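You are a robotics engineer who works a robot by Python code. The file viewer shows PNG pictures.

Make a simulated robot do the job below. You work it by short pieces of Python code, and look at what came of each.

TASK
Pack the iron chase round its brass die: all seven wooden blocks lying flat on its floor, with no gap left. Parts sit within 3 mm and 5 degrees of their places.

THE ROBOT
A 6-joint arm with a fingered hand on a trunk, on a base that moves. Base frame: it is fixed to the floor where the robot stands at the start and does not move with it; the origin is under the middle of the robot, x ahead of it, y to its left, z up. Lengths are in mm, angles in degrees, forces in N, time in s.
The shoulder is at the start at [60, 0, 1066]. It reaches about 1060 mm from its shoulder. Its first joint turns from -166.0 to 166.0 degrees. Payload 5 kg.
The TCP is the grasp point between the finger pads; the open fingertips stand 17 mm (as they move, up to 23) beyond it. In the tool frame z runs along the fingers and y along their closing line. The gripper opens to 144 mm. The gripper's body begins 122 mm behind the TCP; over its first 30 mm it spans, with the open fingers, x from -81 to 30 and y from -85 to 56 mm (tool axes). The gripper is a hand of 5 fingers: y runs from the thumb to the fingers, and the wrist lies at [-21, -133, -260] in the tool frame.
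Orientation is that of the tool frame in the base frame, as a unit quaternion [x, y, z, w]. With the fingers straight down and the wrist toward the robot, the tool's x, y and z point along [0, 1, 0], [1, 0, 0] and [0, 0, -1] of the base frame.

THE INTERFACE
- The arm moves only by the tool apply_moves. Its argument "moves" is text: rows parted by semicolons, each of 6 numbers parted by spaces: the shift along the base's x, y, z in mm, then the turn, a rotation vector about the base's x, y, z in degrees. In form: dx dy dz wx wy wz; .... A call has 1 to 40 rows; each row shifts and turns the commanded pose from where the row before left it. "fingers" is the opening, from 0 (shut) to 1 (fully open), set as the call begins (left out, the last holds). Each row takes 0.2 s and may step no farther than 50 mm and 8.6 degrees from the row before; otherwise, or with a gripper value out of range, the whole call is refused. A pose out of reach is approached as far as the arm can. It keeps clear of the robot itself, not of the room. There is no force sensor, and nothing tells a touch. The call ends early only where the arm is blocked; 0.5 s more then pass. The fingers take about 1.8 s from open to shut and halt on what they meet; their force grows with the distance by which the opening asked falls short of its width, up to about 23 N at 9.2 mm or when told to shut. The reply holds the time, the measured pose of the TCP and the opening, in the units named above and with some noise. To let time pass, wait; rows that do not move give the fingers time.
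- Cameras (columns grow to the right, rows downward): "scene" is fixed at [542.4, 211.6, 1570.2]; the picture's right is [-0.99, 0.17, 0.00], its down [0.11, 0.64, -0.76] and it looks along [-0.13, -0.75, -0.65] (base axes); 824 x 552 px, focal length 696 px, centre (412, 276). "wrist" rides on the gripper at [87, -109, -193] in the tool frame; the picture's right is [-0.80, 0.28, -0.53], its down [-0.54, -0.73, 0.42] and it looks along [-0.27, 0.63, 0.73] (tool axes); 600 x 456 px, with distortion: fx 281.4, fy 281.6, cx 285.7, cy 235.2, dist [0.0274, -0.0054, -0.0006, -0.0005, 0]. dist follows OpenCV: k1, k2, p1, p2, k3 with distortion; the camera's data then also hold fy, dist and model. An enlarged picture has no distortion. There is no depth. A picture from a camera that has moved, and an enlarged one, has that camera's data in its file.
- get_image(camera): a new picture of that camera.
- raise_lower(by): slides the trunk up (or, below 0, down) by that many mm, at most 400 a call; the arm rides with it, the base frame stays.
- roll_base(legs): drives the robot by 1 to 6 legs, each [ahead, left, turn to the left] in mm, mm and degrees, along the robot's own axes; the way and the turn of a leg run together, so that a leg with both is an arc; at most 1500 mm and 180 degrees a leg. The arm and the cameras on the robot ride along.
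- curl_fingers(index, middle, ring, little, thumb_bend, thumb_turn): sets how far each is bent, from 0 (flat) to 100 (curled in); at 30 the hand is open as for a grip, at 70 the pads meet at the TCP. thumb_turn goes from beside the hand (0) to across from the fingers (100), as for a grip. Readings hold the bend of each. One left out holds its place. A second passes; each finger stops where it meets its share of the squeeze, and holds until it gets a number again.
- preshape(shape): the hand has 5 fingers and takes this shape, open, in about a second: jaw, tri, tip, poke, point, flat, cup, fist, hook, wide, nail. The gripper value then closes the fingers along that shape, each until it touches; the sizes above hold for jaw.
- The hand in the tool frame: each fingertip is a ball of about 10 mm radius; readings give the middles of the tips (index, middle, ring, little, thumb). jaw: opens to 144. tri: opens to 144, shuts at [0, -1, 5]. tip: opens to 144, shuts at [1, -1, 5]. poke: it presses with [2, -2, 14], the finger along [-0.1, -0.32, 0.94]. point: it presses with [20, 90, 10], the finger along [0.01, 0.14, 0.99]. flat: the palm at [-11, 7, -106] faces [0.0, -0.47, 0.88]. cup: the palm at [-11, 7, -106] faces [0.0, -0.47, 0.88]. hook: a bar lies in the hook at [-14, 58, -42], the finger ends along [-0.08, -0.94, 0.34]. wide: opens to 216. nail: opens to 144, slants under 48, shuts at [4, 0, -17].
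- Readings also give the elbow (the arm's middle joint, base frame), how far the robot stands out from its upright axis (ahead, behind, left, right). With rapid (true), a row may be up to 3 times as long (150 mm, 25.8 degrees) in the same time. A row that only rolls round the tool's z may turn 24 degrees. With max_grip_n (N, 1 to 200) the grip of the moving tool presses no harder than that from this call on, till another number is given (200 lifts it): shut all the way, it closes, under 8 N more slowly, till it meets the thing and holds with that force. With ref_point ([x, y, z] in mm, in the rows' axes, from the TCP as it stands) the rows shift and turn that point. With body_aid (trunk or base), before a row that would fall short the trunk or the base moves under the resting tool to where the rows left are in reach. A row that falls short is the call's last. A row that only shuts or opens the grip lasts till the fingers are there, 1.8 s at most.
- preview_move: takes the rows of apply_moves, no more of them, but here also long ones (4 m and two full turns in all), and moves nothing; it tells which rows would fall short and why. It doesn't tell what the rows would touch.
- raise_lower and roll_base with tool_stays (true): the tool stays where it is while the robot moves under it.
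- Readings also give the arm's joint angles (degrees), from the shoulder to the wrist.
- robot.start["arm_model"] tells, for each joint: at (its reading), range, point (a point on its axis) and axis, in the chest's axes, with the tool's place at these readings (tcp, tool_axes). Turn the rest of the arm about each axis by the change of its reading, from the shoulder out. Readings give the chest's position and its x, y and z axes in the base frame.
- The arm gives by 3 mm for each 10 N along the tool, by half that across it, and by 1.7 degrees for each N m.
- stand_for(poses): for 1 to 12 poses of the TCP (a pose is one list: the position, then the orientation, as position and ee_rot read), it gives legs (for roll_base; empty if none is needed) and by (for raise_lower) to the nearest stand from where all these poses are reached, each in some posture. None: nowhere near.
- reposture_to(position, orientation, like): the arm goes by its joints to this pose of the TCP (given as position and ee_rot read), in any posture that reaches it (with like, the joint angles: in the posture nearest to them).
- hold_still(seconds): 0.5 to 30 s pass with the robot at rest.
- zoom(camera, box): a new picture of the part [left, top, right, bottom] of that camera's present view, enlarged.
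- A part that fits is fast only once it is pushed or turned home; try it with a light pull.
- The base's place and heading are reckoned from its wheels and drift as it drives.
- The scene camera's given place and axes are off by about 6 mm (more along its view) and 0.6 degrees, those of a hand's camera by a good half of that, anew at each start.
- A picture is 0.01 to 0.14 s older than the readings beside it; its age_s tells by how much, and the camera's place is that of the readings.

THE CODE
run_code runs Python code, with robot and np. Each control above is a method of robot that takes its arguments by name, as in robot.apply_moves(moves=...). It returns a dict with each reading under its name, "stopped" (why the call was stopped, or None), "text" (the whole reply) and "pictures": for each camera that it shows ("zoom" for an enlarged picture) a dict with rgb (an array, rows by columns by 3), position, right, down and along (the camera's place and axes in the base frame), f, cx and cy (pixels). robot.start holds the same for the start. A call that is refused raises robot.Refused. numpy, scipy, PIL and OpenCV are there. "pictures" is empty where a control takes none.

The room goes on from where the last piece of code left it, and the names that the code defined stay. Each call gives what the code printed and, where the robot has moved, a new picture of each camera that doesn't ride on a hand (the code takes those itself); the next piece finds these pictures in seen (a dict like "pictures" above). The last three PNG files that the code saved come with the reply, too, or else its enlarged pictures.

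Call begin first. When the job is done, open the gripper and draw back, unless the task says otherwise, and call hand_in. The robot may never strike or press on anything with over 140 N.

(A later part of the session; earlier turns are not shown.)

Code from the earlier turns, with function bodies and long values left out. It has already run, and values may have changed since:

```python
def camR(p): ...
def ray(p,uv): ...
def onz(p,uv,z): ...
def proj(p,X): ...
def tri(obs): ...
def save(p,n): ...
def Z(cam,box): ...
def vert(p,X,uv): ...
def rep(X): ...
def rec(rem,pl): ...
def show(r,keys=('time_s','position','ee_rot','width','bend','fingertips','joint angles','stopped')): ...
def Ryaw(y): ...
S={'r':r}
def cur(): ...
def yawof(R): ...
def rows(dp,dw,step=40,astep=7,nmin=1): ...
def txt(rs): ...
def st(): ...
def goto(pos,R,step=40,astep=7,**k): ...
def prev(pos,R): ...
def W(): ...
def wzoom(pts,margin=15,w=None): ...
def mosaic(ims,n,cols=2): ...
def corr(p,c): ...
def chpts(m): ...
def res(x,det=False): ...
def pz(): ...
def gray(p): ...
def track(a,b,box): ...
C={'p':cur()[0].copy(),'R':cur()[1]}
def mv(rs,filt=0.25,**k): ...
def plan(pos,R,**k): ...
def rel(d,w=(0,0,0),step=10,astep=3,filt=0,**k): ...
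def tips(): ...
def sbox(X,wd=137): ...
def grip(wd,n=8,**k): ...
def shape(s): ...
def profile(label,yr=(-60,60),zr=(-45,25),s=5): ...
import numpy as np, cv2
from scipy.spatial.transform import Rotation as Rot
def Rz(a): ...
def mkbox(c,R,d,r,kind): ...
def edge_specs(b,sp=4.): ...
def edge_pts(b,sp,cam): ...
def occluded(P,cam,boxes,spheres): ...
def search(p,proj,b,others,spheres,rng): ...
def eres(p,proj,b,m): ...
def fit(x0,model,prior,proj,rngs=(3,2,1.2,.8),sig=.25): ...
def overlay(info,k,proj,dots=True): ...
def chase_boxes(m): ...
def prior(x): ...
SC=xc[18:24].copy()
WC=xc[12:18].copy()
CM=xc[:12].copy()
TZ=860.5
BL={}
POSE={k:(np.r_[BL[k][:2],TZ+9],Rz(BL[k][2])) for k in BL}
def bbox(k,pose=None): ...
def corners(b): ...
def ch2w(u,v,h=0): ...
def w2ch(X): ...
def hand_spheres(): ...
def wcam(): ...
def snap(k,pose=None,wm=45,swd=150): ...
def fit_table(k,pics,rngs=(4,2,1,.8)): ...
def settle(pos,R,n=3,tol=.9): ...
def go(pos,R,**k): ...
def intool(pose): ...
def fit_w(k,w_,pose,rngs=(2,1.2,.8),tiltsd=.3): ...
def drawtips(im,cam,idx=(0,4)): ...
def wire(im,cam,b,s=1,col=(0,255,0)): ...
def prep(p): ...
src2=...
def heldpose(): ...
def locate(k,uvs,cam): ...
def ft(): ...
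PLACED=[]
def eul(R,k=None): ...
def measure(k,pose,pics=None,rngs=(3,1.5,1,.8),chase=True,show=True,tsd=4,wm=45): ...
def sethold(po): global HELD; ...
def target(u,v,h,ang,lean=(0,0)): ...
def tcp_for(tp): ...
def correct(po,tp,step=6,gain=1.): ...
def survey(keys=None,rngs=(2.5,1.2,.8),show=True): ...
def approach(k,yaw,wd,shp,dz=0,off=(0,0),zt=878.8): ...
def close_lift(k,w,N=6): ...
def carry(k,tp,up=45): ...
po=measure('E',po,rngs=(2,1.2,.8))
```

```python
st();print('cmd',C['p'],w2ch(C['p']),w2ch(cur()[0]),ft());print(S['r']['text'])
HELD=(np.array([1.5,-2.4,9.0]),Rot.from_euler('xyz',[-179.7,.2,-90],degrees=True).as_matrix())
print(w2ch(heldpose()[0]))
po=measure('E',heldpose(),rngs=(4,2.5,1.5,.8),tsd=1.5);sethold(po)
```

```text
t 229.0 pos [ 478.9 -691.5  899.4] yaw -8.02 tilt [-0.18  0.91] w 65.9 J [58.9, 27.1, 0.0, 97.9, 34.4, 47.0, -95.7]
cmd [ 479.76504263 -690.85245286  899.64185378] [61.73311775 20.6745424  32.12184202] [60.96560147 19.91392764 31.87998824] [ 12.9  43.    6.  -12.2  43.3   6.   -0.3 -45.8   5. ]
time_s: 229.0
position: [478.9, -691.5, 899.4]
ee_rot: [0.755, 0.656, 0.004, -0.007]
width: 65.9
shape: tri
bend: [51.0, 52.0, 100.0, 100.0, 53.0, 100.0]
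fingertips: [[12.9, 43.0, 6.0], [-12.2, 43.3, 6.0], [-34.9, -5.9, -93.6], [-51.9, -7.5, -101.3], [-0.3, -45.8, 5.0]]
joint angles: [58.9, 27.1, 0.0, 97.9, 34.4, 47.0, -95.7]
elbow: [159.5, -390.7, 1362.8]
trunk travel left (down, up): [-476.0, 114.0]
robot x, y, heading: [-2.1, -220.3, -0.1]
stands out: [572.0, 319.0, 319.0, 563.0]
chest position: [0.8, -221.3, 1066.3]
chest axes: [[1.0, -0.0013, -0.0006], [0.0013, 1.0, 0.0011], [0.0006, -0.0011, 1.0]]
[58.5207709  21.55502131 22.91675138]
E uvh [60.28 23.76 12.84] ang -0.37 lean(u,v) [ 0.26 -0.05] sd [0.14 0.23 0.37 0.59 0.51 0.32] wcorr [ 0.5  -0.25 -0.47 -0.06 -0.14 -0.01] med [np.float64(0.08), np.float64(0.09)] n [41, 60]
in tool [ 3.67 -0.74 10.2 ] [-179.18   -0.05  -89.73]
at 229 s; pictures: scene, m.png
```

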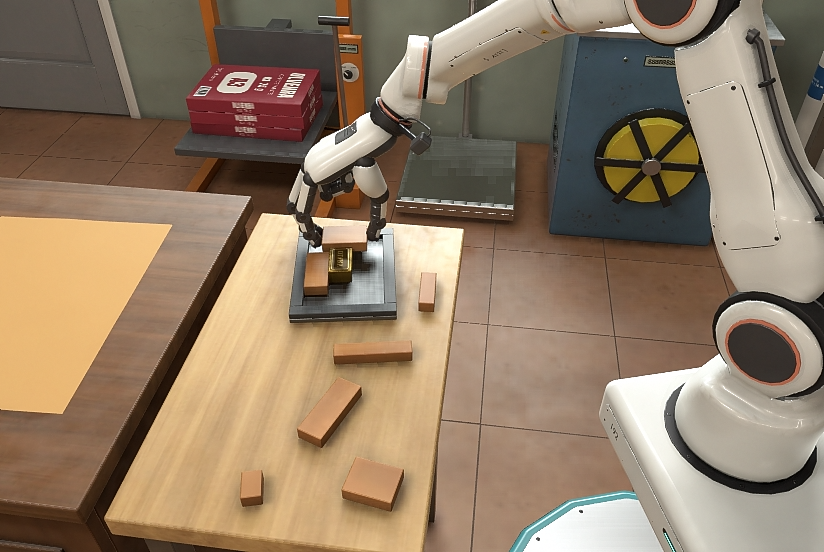

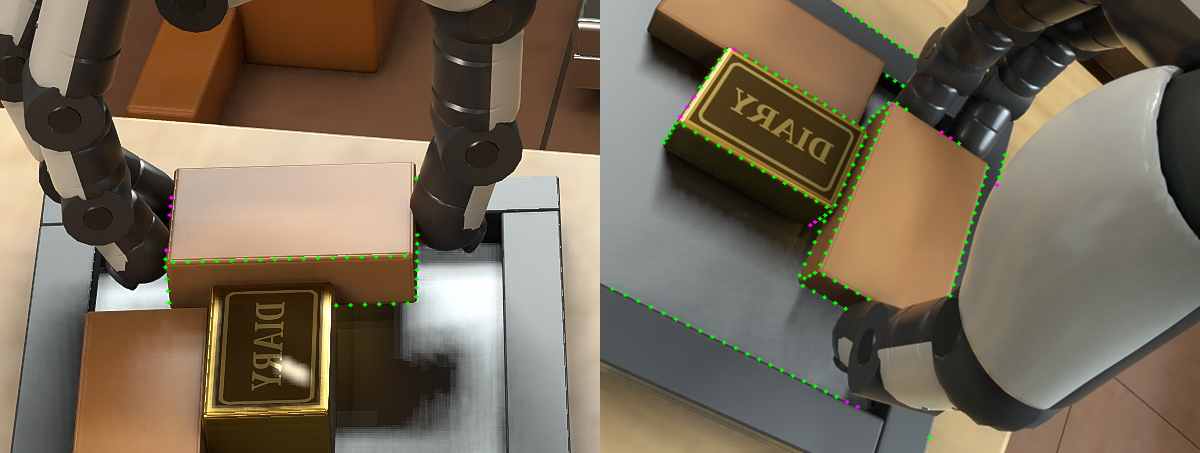

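```python
def stepto(k,po,tp,step=2,rot=.6,show=True,rngs=(3,2,1.2,.8)):
    # translation in full, rotation damped; the prediction for the next fit is the target itself
    Rm=Rot.from_rotvec(Rot.from_matrix(tp[1]@po[1].T).as_rotvec()*rot).as_matrix()@po[1]
    correct(po,(tp[0],Rm),step=step)
    po=measure(k,(tp[0],Rm),rngs=rngs,tsd=1.5,show=show);sethold(po);print('  w',S['r']['width'],'cmd-meas',(C['p']-cur()[0]).round(1));return po
po=stepto('E',po,target(60.3,24.8,12,180),show=False)
```

```text
E uvh [58.99 24.58 12.65] ang -0.32 lean(u,v) [0.23 0.45] sd [0.14 0.22 0.33 0.55 0.51 0.29] wcorr [-0.46  0.32 -0.08  0.02 -0.05 -0.01] med [np.float64(0.09), np.float64(0.08)] n [41, 61]
in tool [ 2.34 -2.23 10.18] [-178.68   -0.08  -89.78]
  w 66.3 cmd-meas [ 0.4 -0.4 -0.5]
at 230 s; pictures: scene, 367_zoom.png, 368_zoom.png
```

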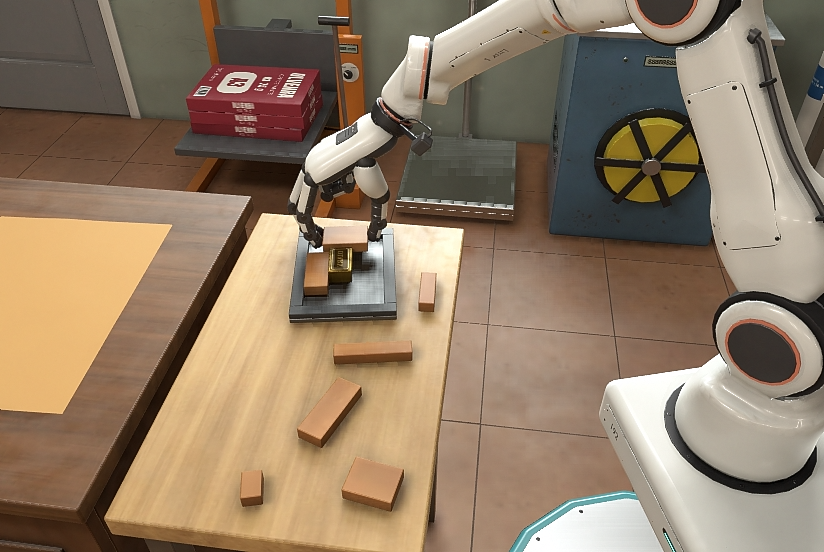

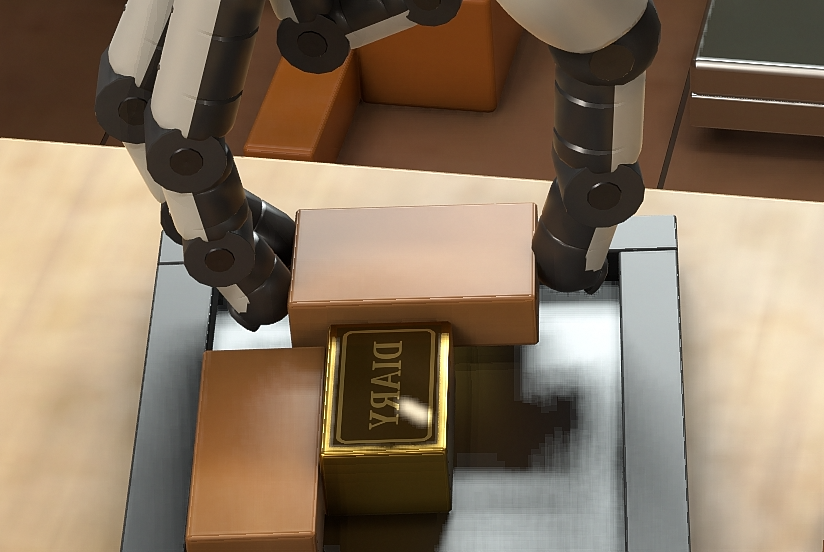

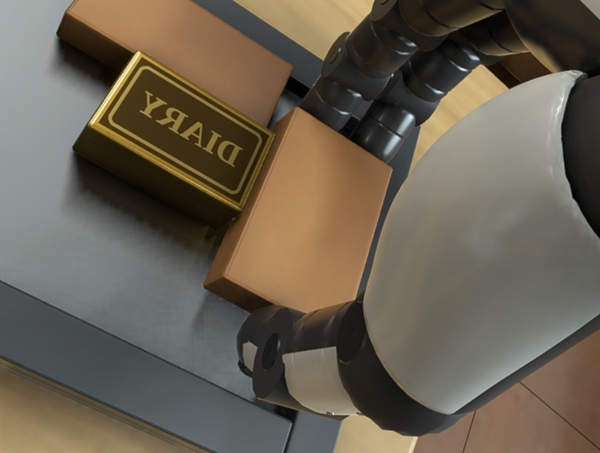

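```python
po=stepto('E',po,target(60,24.9,6.5,180))
```

```text
E uvh [60.78 24.59  6.17] ang -0.15 lean(u,v) [0.28 0.41] sd [0.15 0.22 0.32 0.54 0.48 0.3 ] wcorr [-0.13 -0.68 -0.26 -0.07 -0.04  0.03] med [np.float64(0.06), np.float64(0.08)] n [39, 62]
in tool [ 2.71 -2.5   9.3 ] [-178.08   -0.08  -89.47]
  w 66.3 cmd-meas [-0.6  0.4  0.7]
at 232 s; pictures: scene, m.png
```

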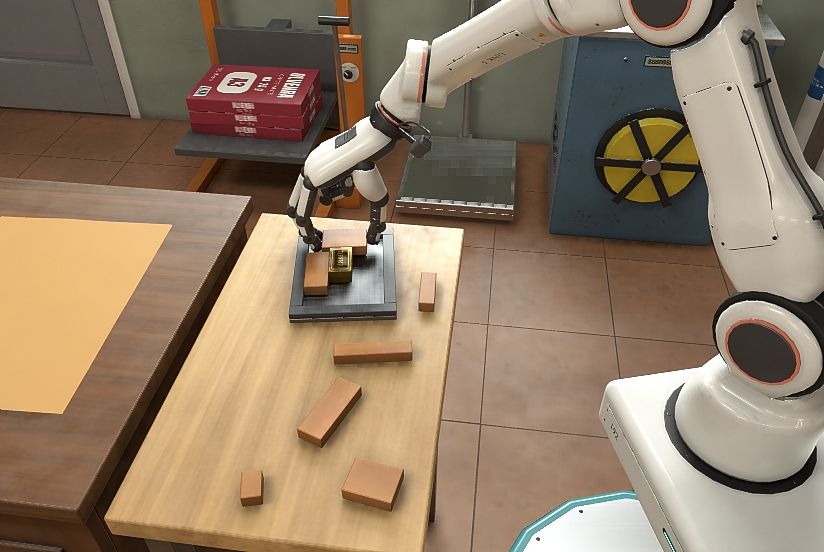

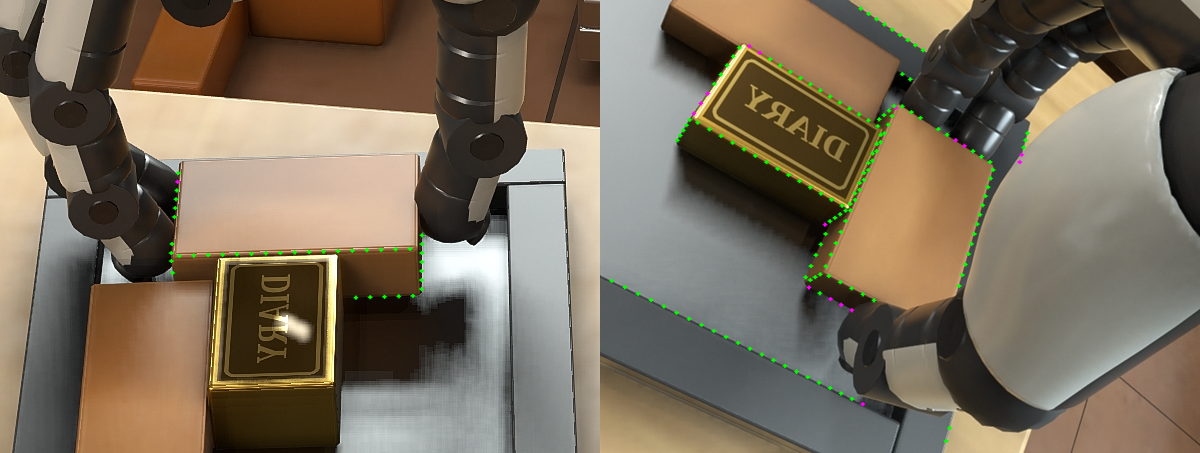

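```python
po=stepto('E',po,target(59.5,24.6,1.5,180),rot=0)
grip(75,n=4);st();print(ft())
rel((0,0,12),step=3);grip(90,n=3);rel((0,0,25),step=8)
POSE['E']=target(59.5,24.4,0,180);PLACED.append('E');survey()
```

```text
E uvh [59.07 24.59  2.45] ang -0.12 lean(u,v) [0.43 0.22] sd [0.15 0.23 0.34 0.66 0.53 0.31] wcorr [ 0.26 -0.32 -0.31 -0.04 -0.12 -0.03] med [np.float64(0.09), np.float64(0.06)] n [28, 50]
in tool [ 2.96 -1.51  9.72] [-178.26    0.08  -89.49]
  w 66.3 cmd-meas [ 0.9  0.5 -0.6]
t 235.2 pos [ 478.8 -689.8  888.8] yaw -7.38 tilt [-0.14  1.55] w 75.5 J [59.1, 28.2, 0.0, 98.0, 35.4, 47.2, -97.3]
[ 13.2  47.2   5.8 -12.2  48.3   6.1   0.5 -49.8   5.2]
chase shift [-0.02  0.06  0.  ] die [-0.27 -0.3 ]
B u 83.7..119.5 v 51.1..134.6 ang 0.32
E u 23.6..95.7 v -0.0..48.6 ang 1.05
at 239 s; pictures: scene, m.png, a.png
```

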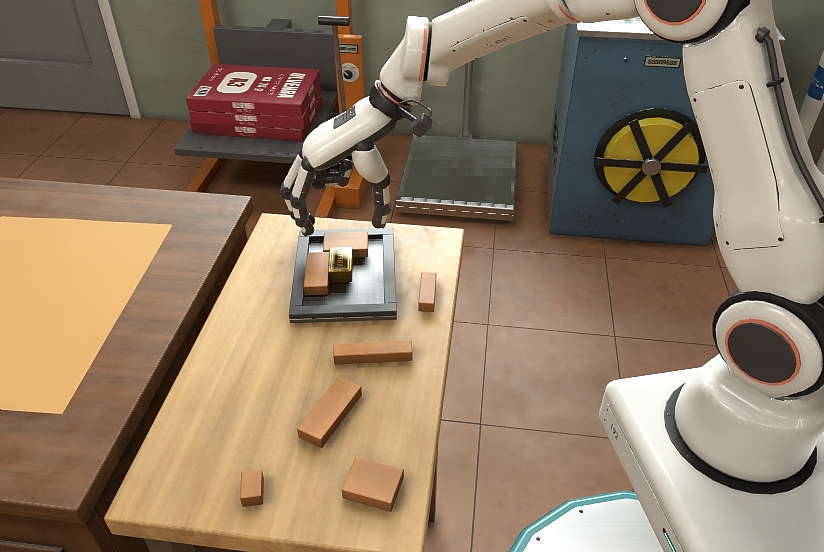

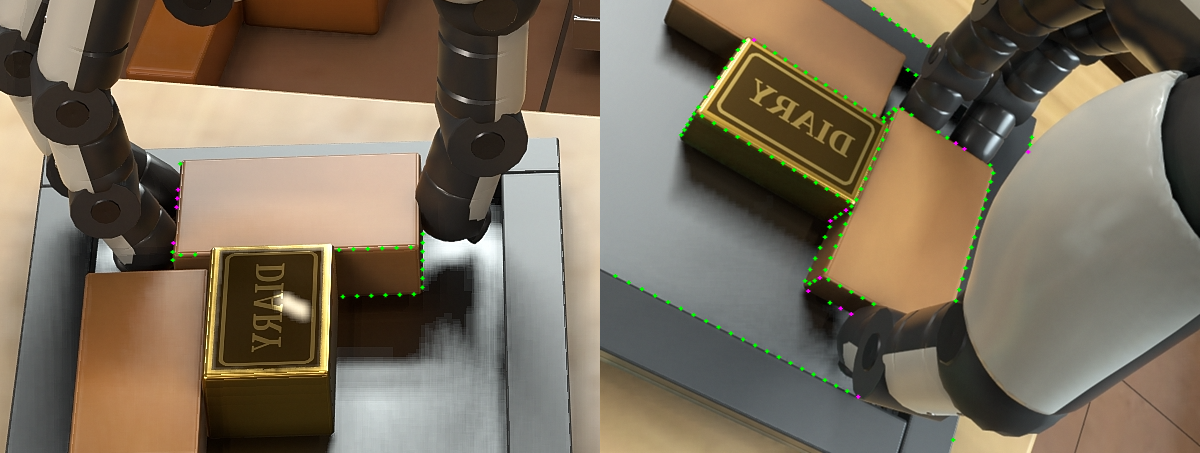

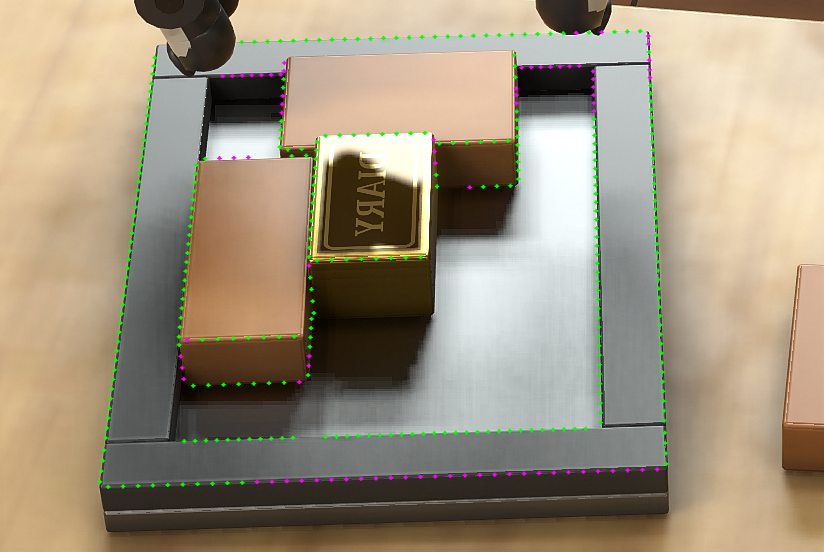

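```python
exec(src2.replace('(19 if','(13 if'))
def Rpush(yaw,pitch=14): return Ryaw(yaw)*Rot.from_euler('x',-pitch,degrees=True)
TB=np.array([2.,-0.5,0])
def thumb_tcp(u,v,h,R): return ch2w(u,v,h)-R.apply(np.array(S['r']['fingertips'][4])+TB)
def thumb_at():
    p,R=cur();return w2ch(p+R.apply(np.array(S['r']['fingertips'][4])+TB))
def look(X=None,n='m.png',idx=(4,)):
    S['r']=robot.hold_still(seconds=.5)
    X=tips()[4] if X is None else X
    s_=Z('scene',sbox(X,137));w_=wzoom(X+np.array([[0,0,0]]),margin=70,w=wcam())
    a=s_['rgb'].copy();b=w_['rgb'].copy();drawtips(a,corr(s_,SC),idx);drawtips(b,corr(w_,WC),idx)
    mosaic([a[50:503,112:712],b],n);return s_,w_
rel((0,0,10));shape('tip');grip(100)
Rp=Rpush(CM[3])
go(thumb_tcp(11.5,24,38,Rp),Rp,step=15,astep=3);print(thumb_at())
goto(thumb_tcp(11.5,24,25,Rp),Rp,step=5);print(thumb_at(),w2ch(tips()[0]))
lk=look()
```

```text
[11.7985613  24.33559141 38.2995508 ]
[10.42571329 24.04354975 23.4995508 ] [128.28209661  23.20590891  51.81158479]
at 247 s; pictures: scene, m.png
```

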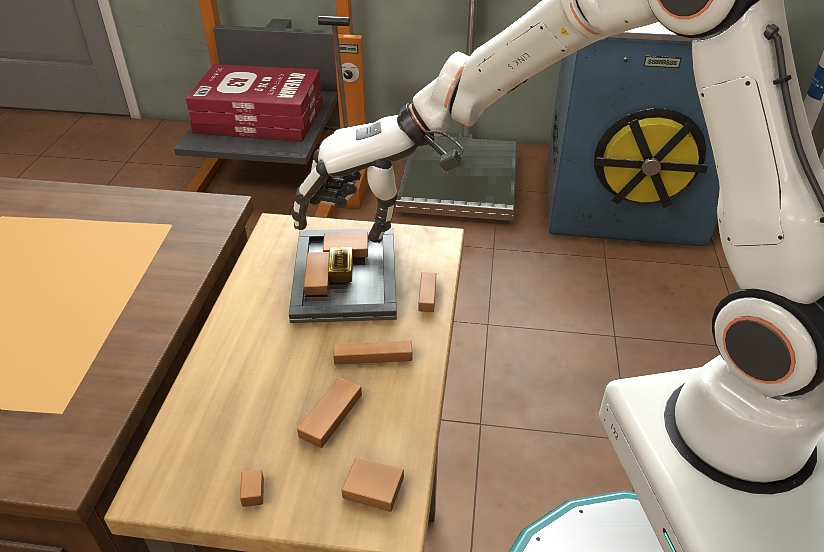

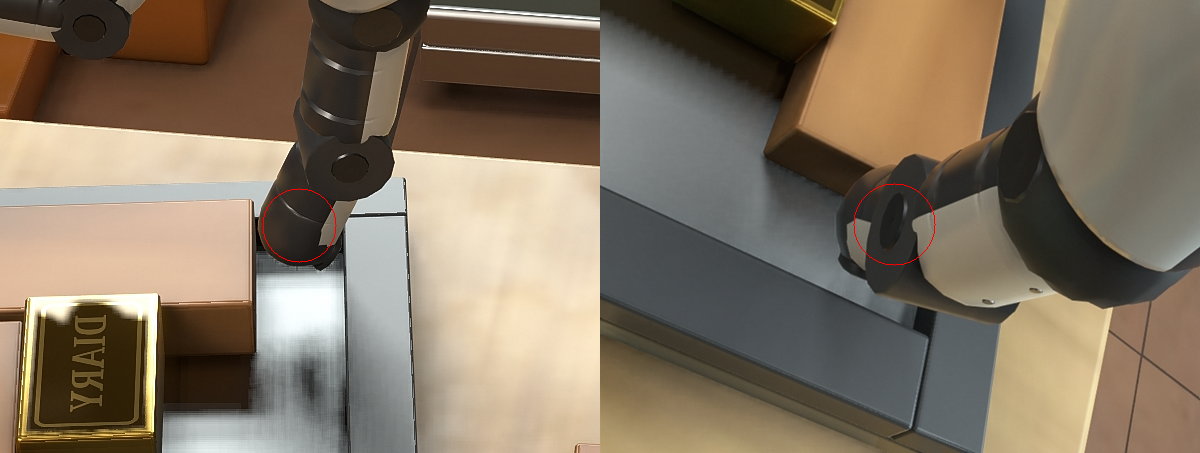

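```python
TB=np.array([3.,.7,0])
goto(thumb_tcp(12.2,24.3,15.5,Rp),Rp,step=3);print(thumb_at(),C['p']-cur()[0])
goto(thumb_tcp(36,24.3,15.5,Rp),Rp,step=2.5);print(thumb_at(),C['p']-cur()[0],ft())
POSE['E']=target(46+35.6,24.3,0,180);survey(rngs=(4,2,1.2,.8))
```

```text
[11.99526641 24.29414742 15.09321064] [ 0.18493522 -0.08219274  0.17600016]
[37.62712607 25.44371016 15.55519755] [-1.33548802 -0.74289704 -0.04899984] [  0.4  59.    6.2 -12.7  -4.7 -66.6  -0.6 -61.7   4.8]
chase shift [-0.03  0.09  0.02] die [-0.25  3.78]
B u 83.6..119.5 v 51.6..135.1 ang 0.46
E u 47.0..118.8 v 0.4..48.4 ang 0.54
at 251 s; pictures: scene, a.png
```

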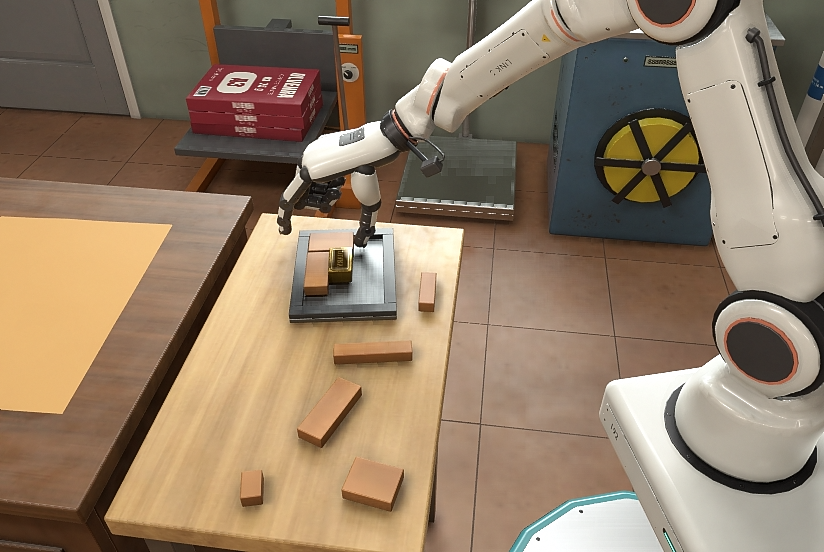

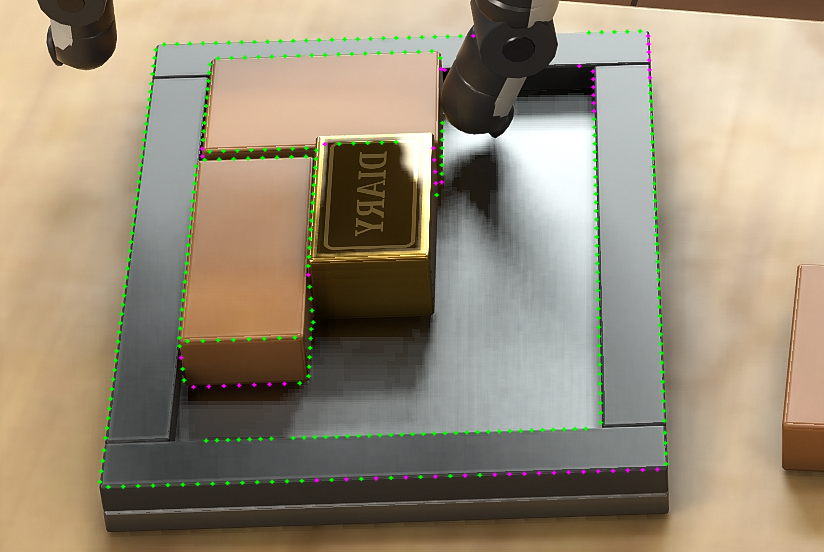

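```python
def chd(du,dv,dh=0): return Rz(CM[3])@np.array([du,dv,dh],float)
rel(chd(3.2,0),step=1.2);print(thumb_at(),C['p']-cur()[0],ft())
rel(chd(-5,0),step=3);rel((0,0,40),step=10)
POSE['E']=target(84.3,24.3,0,180);survey()
```

```text
[39.84325142 25.22393142 17.53448421] [-0.86604009 -0.2840317  -1.34899984] [  0.4  59.    6.2 -12.7  -4.7 -66.6  -0.3 -62.1   4. ]
chase shift [-0.03  0.05 -0.01] die [-0.3 -0.3]
B u 83.6..119.6 v 51.6..135.2 ang 0.49
E u 48.5..119.8 v 0.8..48.2 ang 0.04
at 255 s; pictures: scene, a.png
```

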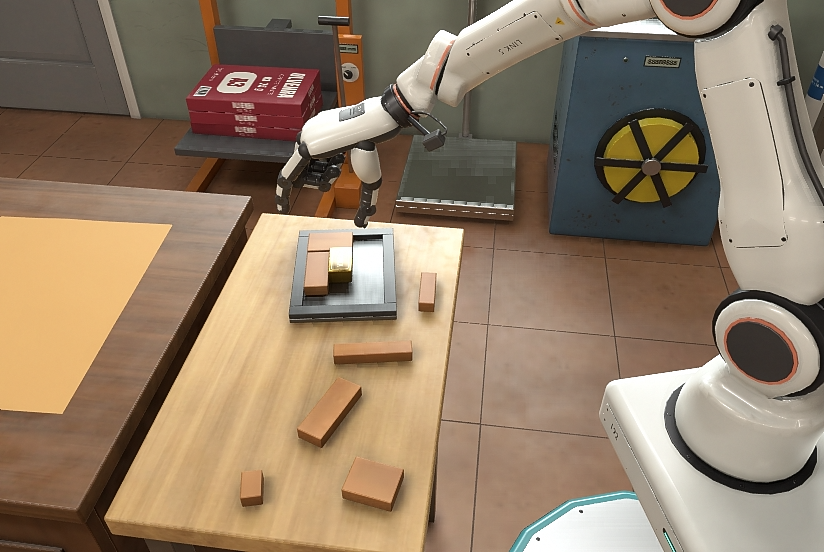

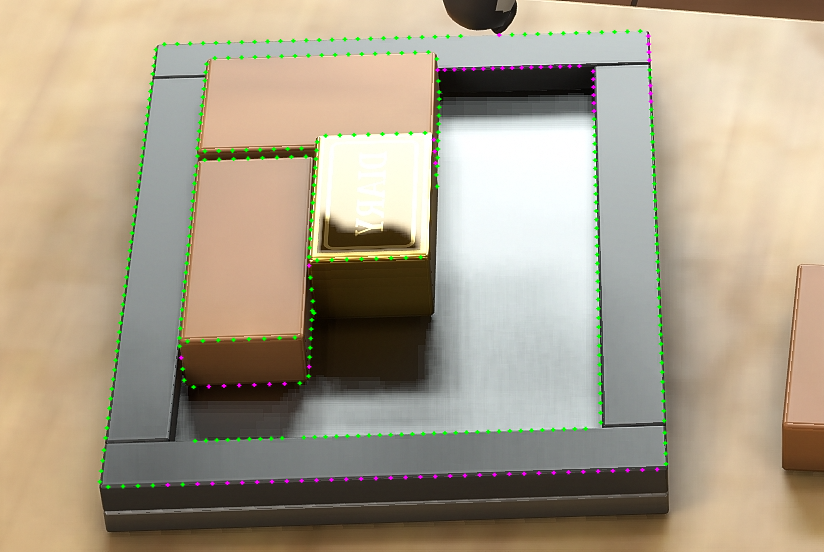

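```python
def push(u,v,du,dv,yaw,h=15.5,back=5,hover=45):
    R=Rpush(yaw)
    if thumb_at()[2]<hover-3: rel((0,0,hover-thumb_at()[2]),step=10)
    goto(thumb_tcp(u,v,hover+8,R),R,step=20,astep=5)
    go(thumb_tcp(u,v,36,R),R,step=8)
    goto(thumb_tcp(u,v,h,R),R,step=4);print('at',thumb_at().round(1),(C['p']-cur()[0]).round(1))
    d=np.array([du,dv]);L=np.linalg.norm(d);d=d/L
    if L>5: goto(thumb_tcp(u+du-4*d[0],v+dv-4*d[1],h,R),R,step=2.5)
    goto(thumb_tcp(u+du,v+dv,h,R),R,step=1.2);print('end',thumb_at().round(1),(C['p']-cur()[0]).round(1),S['r']['fingertips'][4])
    if back: rel(chd(*(-back*d)),step=3);rel((0,0,40),step=10)
push(101.7,150,0,140-150,CM[3]-90)
goto(cur()[0]+[-100,-40,25],-60,step=20)
POSE['B']=target(101.7,89.5,0,90);survey()
```

```text
STOPPED/short None s allow a turn about the tool's z of: [0.0, 0.0]
trunk travel left (down, up): [-476.0, 114.0]
robot x, y, heading: [-2.1, -220.3, -0.1]
stands out: [578.0, 319.0, 319.0, 510.0]
chest position: [0.7, -220.9, 1066.3]
chest axes: [[1.0, -0.0013, -0.0006], [0.0013, 1.0, 0.0006], [0.0006, -0.0006, 1.0]]
Traceback (most recent call last):
  File "code48", line 12, in <module>
    push(101.7,150,0,140-150,CM[3]-90)
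    ~~~~^^^^^^^^^^^^^^^^^^^^^^^^^^^^^^
  File "code48", line 5, in push
    goto(thumb_tcp(u,v,hover+8,R),R,step=20,astep=5)
    ~~~~^^^^^^^^^^^^^^^^^^^^^^^^^^^^^^^^^^^^^^^^^^^^
  File "code9", line 26, in goto
    return mv(plan(pos,R,step=step,astep=astep),**k)
  File "code18", line 11, in mv
    print('STOPPED/short',r['stopped'],r['text'][-300:]);C['p'],C['R']=p,R;raise RuntimeError('short')
                                                                           ^^^^^^^^^^^^^^^^^^^^^^^^^^^
RuntimeError: short
at 258 s; pictures: scene
```

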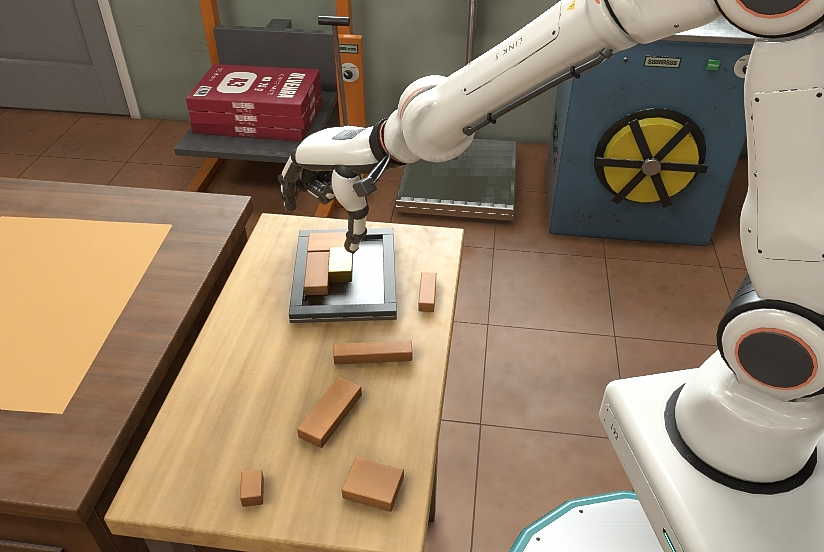

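```python
print(S['r']['text']);print(thumb_at())
```

```text
time_s: 257.5
position: [517.2, -664.0, 942.4]
ee_rot: [0.917, 0.381, 0.048, 0.109]
width: 102.2
shape: tip
bend: [42.0, 93.0, 95.0, 96.0, 42.0, 99.0]
fingertips: [[0.4, 59.0, 6.2], [-12.7, -4.7, -66.6], [-35.1, -10.1, -79.8], [-52.5, -11.7, -87.8], [0.6, -62.7, 5.1]]
joint angles: [46.6, 11.9, 0.0, 119.4, 144.4, 2.8, -146.8]
elbow: [135.4, -300.9, 1404.8]
out of reach, approached as far as the arm can: row 9 (row 9: the arm can't take that pose from this posture; short by 3.0 mm and 4.0 degrees)
joints allow a turn about the tool's z of: [0.0, 0.0]
trunk travel left (down, up): [-476.0, 114.0]
robot x, y, heading: [-2.1, -220.3, -0.1]
stands out: [578.0, 319.0, 319.0, 510.0]
chest position: [0.7, -220.9, 1066.3]
chest axes: [[1.0, -0.0013, -0.0006], [0.0013, 1.0, 0.0006], [0.0006, -0.0006, 1.0]]
[50.13037581 90.8486577  55.28410417]
at 258 s; pictures: none, as the robot has not moved
```

```python
p_,R_=cur()
rs=rows(np.array([0,0,50.]),np.zeros(3),step=12)
print(robot.preview_move(moves=txt(rs))['text'].split('\n')[0])
rs2=rs+rows(np.array([0,-30,0.]),(Rpush(-8)*R_.inv()).as_rotvec(degrees=True),astep=3)+rows(np.zeros(3),(Ryaw(-8)*Rpush(-8).inv()).as_rotvec(degrees=True),astep=3)
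print(robot.preview_move(moves=txt(rs2))['text'].split('\n')[0])
```

```text
would fall short: row 2, 3, 4, 5 (row 2: the arm can't take that pose from this posture; short by 8.0 mm and 0.0 degrees; another posture of the arm reaches the last pose; with body_aid the robot looks for a place from which the rows are in reach)
would fall short: row 2, 3, 4, 5 (row 2: the arm can't take that pose from this posture; short by 8.0 mm and 0.0 degrees; another posture of the arm reaches the last pose; with body_aid the robot looks for a place from which the rows are in reach)
at 258 s; pictures: scene
```

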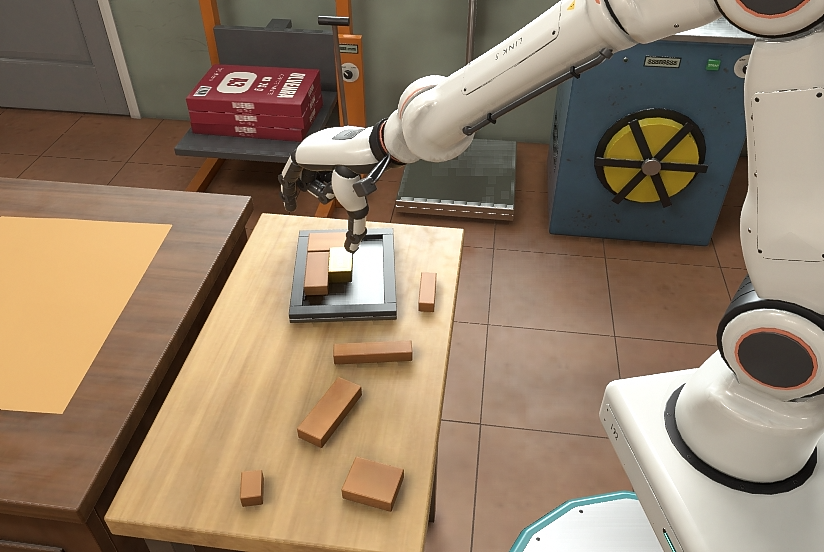

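```python
rs2=rows(np.array([0,-10,5.]),(Rpush(-8)*R_.inv()).as_rotvec(degrees=True),astep=3)+rows(np.array([0,0,10.]),(Ryaw(-8)*Rpush(-8).inv()).as_rotvec(degrees=True),astep=3)
t=robot.preview_move(moves=txt(rs2))['text'];print(t)
```

```text
every row is in reach
fingertips at the last pose, as now bent (base frame): [[575.0, -684.0, 952.0], [510.0, -687.0, 1025.0], [502.0, -708.0, 1037.0], [497.0, -725.0, 1046.0], [455.0, -667.0, 953.0]]
at 258 s; pictures: scene
```

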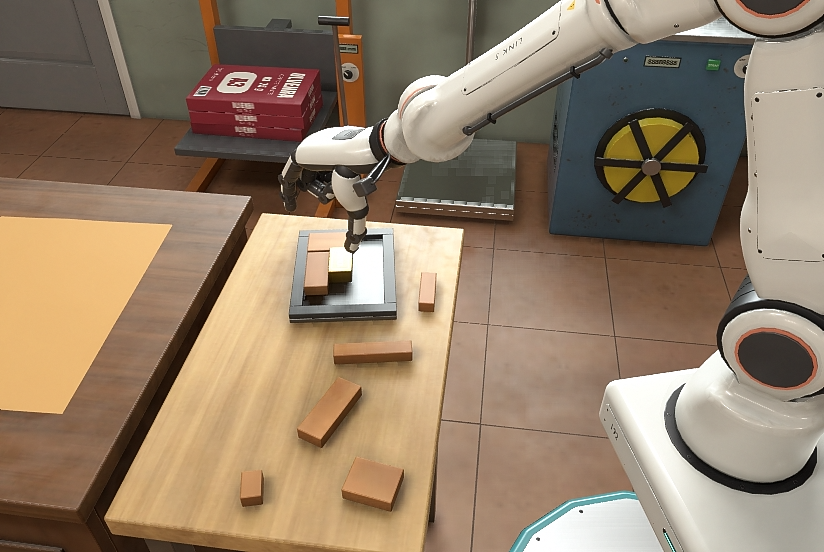

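```python
mv(rs2);st()
def upright():
    y=yawof(C['R']);goto(C['p']+[0,0,5],y,astep=4)
def push(u,v,du,dv,yaw,h=15.5,back=5,hover=45):
    R=Rpush(yaw)
    if thumb_at()[2]<hover-3: rel((0,0,hover-thumb_at()[2]),step=10)
    if abs(yawof(C['R'])-yaw)>10:
        upright();goto(thumb_tcp(u,v,hover+25,R),yaw,step=25,astep=5)
    goto(thumb_tcp(u,v,hover+5,R),R,step=20,astep=4)
    go(thumb_tcp(u,v,36,R),R,step=8)
    goto(thumb_tcp(u,v,h,R),R,step=4);print('at',thumb_at().round(1),(C['p']-cur()[0]).round(1))
    d=np.array([du,dv]);L=np.linalg.norm(d);d=d/L
    if L>5: goto(thumb_tcp(u+du-4*d[0],v+dv-4*d[1],h,R),R,step=2.5)
    goto(thumb_tcp(u+du,v+dv,h,R),R,step=1.2);print('end',thumb_at().round(1),(C['p']-cur()[0]).round(1),S['r']['fingertips'][4],S['r']['joint angles'])
    if back: rel(chd(*(-back*d)),step=3);rel((0,0,40),step=10)
push(101.7,150,0,140-150,CM[3]-90)
upright();goto(cur()[0]+[-130,-40,25],-60,step=20)
POSE['B']=target(101.7,89.5,0,90);survey()
```

```text
t 261.7 pos [ 518.1 -674.6  957.2] yaw -10.30 tilt [ 0.21 -0.43] w 102.2 J [54.2, 22.7, 0.0, 95.7, 28.0, 46.6, -82.7]
at [100.4 149.8  14.9] [ 0.9 -0.   0.4]
end [100.8 141.3  16. ] [ 0.1 -1.2  0.1] [-0.1, -62.3, 4.6] [25.1, 25.6, 0.0, 106.5, -84.1, 63.0, 101.2]
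chase shift [-0.    0.06  0.01] die [-0.3  -0.33]
B u 83.5..119.8 v 47.3..131.0 ang 0.70
E u 48.5..119.8 v 0.2..47.5 ang -0.01
at 279 s; pictures: scene, a.png
```

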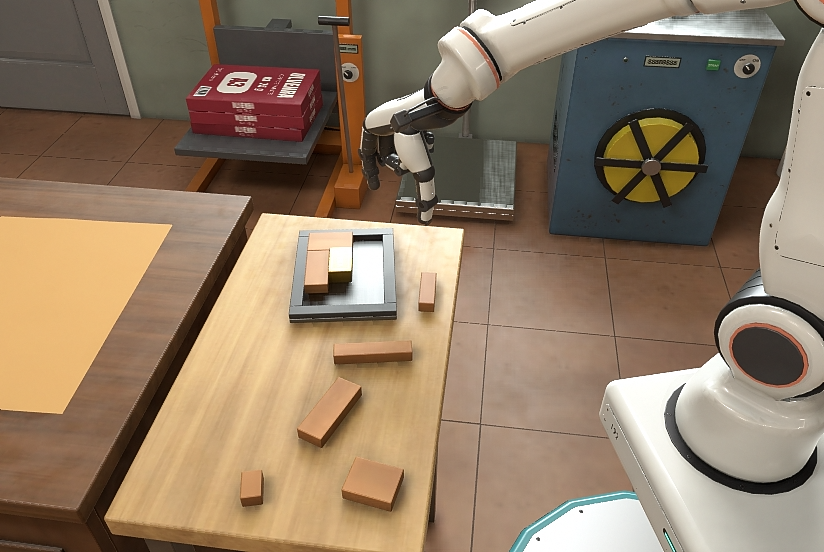

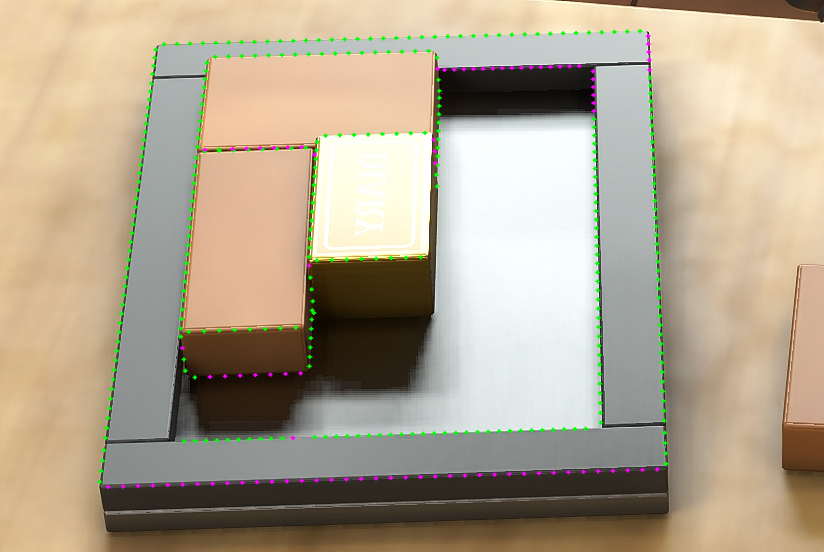

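```python
def goto(pos,R,step=40,astep=7,**k):
    rs=plan(pos,R,step=step,astep=astep);tot=np.sum(rs,0)
    if np.linalg.norm(tot[:3])>40 or np.linalg.norm(tot[3:])>6:
        t=robot.preview_move(moves=txt(rs[:40]))['text'].split('\n')[0]
        if 'every row' not in t: raise RuntimeError(t)
    return mv(rs,**k)
def approach(k,yaw,wd,shp,off=(-1.5,0),zt=878.8):
    c=POSE[k][0]
    if C['p'][2]<935: rel((0,0,940-C['p'][2]),step=15)
    if S['r']['shape']!=shp: shape(shp)
    goto((c[0],c[1],950),yaw,step=25,astep=5,fingers=wd/144)
    go((c[0],c[1],905),yaw,step=15)
    pics=snap(k);o=fit_table(k,pics)
    c=(c[:2]+o[1][0][:2])/2+Ryaw(yaw).apply([off[0],off[1],0])[:2]
    goto((c[0],c[1],885),yaw,step=7);settle((c[0],c[1],884),yaw,n=2,tol=1.2)
    rel((0,0,zt-(cur()[0][2]+884)/2),step=2.5);st()
    pics=snap(k);o=fit_table(k,pics);print('in tool',intool((o[1][0][:3],Rz(o[1][0][3])))[0].round(1),ft())
approach('F',-27.7,80,'tip')
```

```text
F [ 496.48 -245.37  869.5   152.33] 0.07 87
F [ 497.39 -243.33  869.49  152.07] 0.2 74
t 289.5 pos [ 496.  -246.8  879.3] yaw -27.90 tilt [ 0.08 -0.35] w 80.7 J [-3.5, -5.0, 0.0, 143.8, -72.8, 23.3, 85.4]
F [ 496.5  -245.33  869.5   152.25] 0.1 83
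F [ 496.97 -244.07  869.5   152.2 ] 0.08 70
in tool [ 3.  -0.5  9.9] [ -0.1  50.4   6.2 -12.7  -4.7 -66.6  -0.5 -52.2   4.3]
at 290 s; pictures: scene, m.png
```

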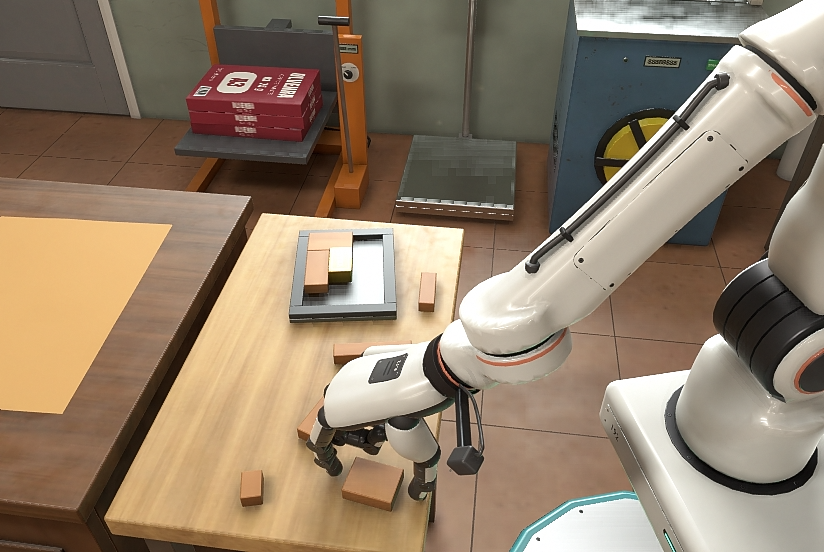

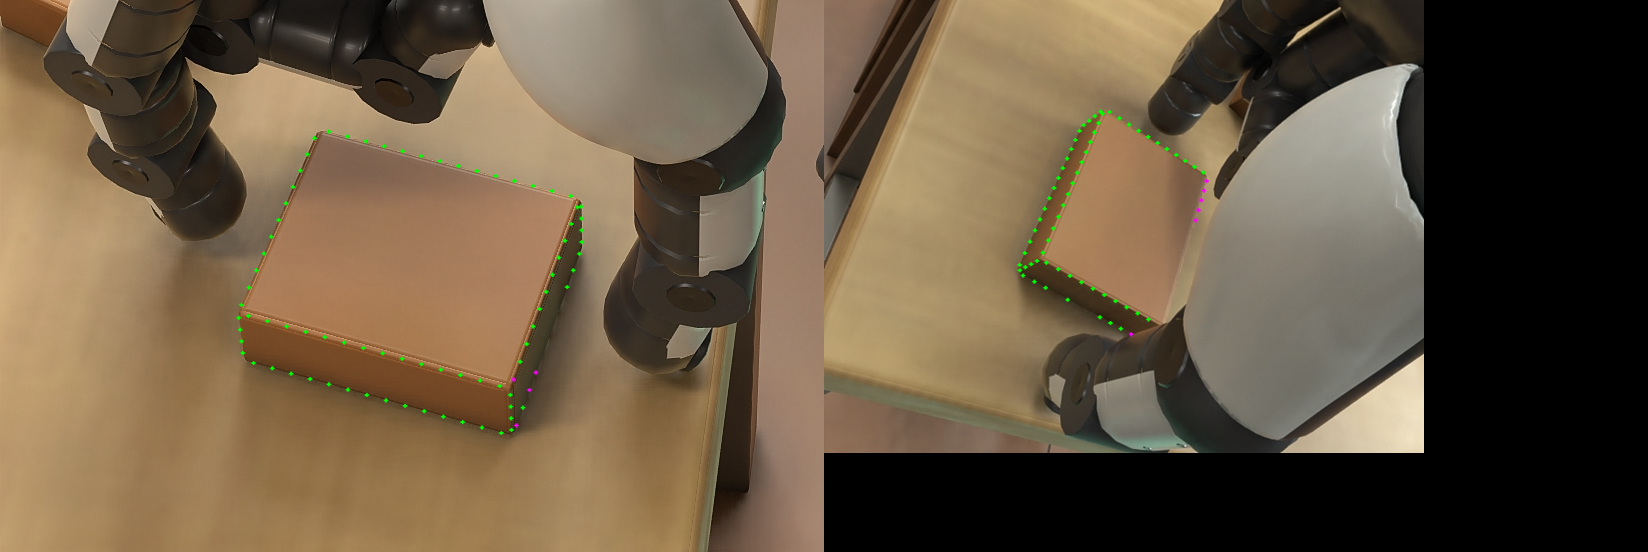

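```python
rel(Ryaw(-27.7).apply([1.2,0,0])+[0,0,-1]);st()
po=close_lift('F',59)
```

```text
t 290.5 pos [ 496.6 -245.3  878.5] yaw -27.89 tilt [ 0.14 -0.45] w 80.7 J [-3.7, -4.7, 0.0, 143.8, -73.5, 23.4, 86.3]
t 294.0 pos [ 496.5 -245.4  878.4] yaw -27.90 tilt [ 0.08 -0.35] w 56.0 J [-3.7, -4.7, 0.0, 143.8, -73.5, 23.4, 86.3]
[  0.6  38.6   5.9 -12.5  -3.6 -84.2   0.4 -38.    4.6]
in tool [ 0.05 -0.08  8.9 ] [179.72   0.23 -90.17]
56.0 [  0.6  38.6   5.9 -13.   -3.6 -83.    0.4 -38.    4.6]
F uvh [ 17.69 463.37   0.25] ang -19.67 lean(u,v) [0.31 0.37] sd [0.13 0.73 1.09 0.51 0.59 0.29] wcorr [ 1.46  0.8  -0.69  0.1  -0.15  0.06] med [np.float64(0.09), np.float64(0.08)] n [72, 58]
in tool [-0.2  -0.06 10.53] [-179.83    0.4   -90.3 ]
at 296 s; pictures: scene, m.png
```

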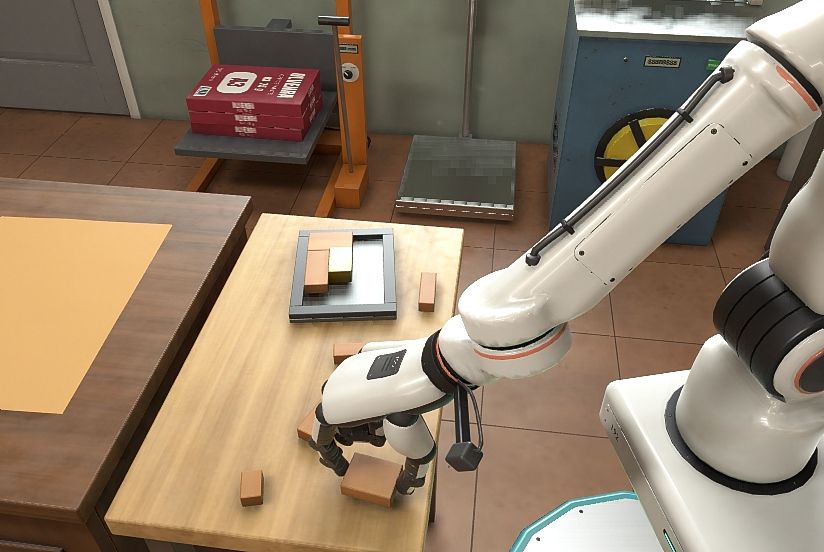

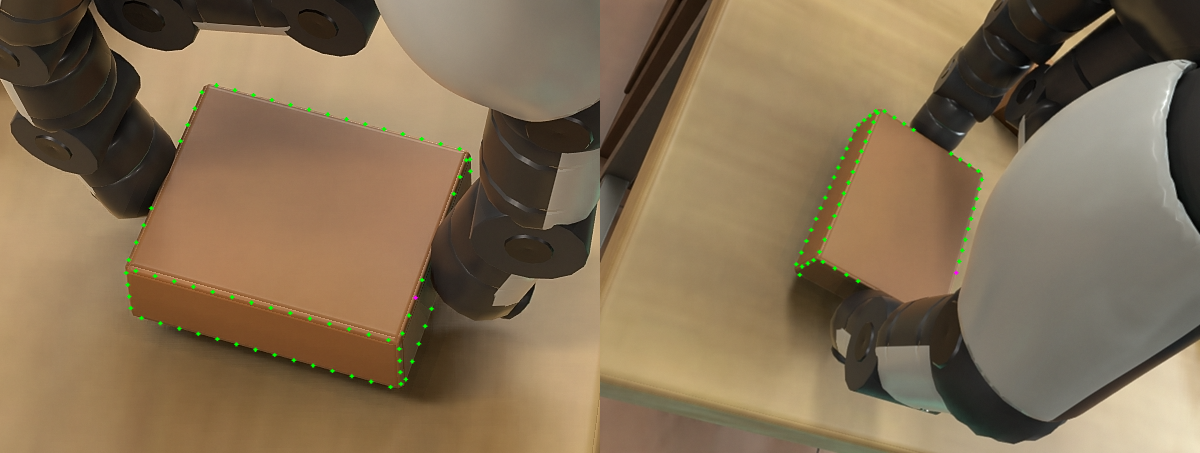

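```python
po=carry('F',target(22,58,31,90))
```

```text
w 55.6
t 306.7 pos [ 445.7 -649.8  919.2] yaw -98.49 tilt [-0.16 -0.56] w 55.6 J [37.0, 15.6, 0.0, 111.8, -63.5, 51.9, 82.0]
F uvh [22.75 55.95 32.79] ang -0.23 lean(u,v) [ 1.44 -0.56] sd [0.1  0.34 0.36 0.52 0.5  0.22] wcorr [ 0.22  0.47 -0.72  0.07  0.    0.02] med [np.float64(0.08), np.float64(0.07)] n [48, 59]
in tool [0.45 0.69 9.6 ] [-178.63    1.13  -90.34]
at 307 s; pictures: scene, m.png
```

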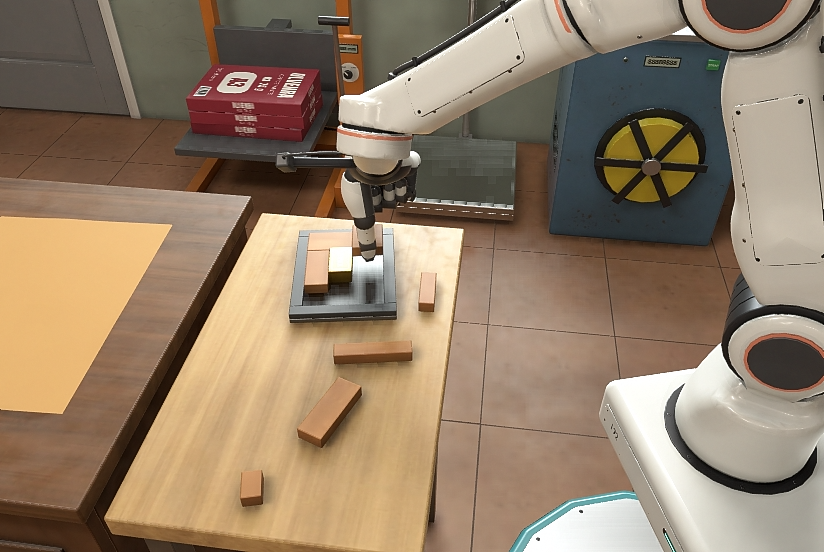

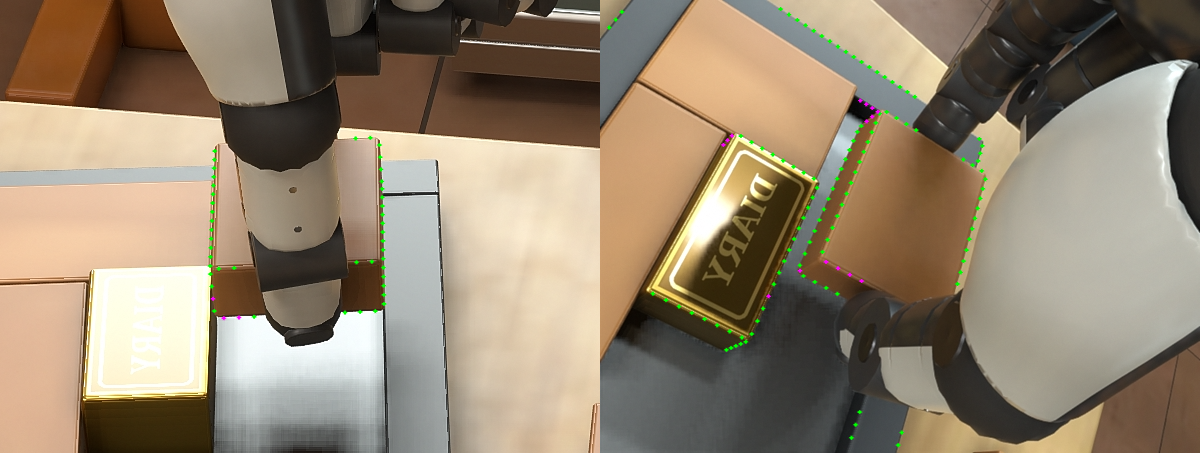

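```python
po=stepto('F',po,target(22.3,58,14.5,90),step=4,show=False)
po=stepto('F',po,target(24.5,58,13,90))
```

```text
F uvh [23.88 59.11 15.59] ang -0.40 lean(u,v) [ 0.65 -0.4 ] sd [0.14 0.33 0.34 0.44 0.54 0.28] wcorr [-0.69 -0.24 -1.43  0.   -0.03 -0.01] med [np.float64(0.19), np.float64(0.13)] n [49, 49]
in tool [ 0.89  0.33 10.21] [-178.5     0.91  -89.69]
  w 55.6 cmd-meas [-1.2  0.1 -2. ]
F uvh [24.08 57.99 12.77] ang -0.48 lean(u,v) [ 0.48 -0.15] sd [0.13 0.35 0.35 0.46 0.53 0.27] wcorr [ 0.36  0.38 -1.19 -0.05 -0.15  0.06] med [np.float64(0.22), np.float64(0.12)] n [49, 44]
in tool [ 0.51 -0.87  9.41] [-178.17    1.19  -89.5 ]
  w 55.6 cmd-meas [-1.   1.2 -1. ]
at 310 s; pictures: scene, m.png
```

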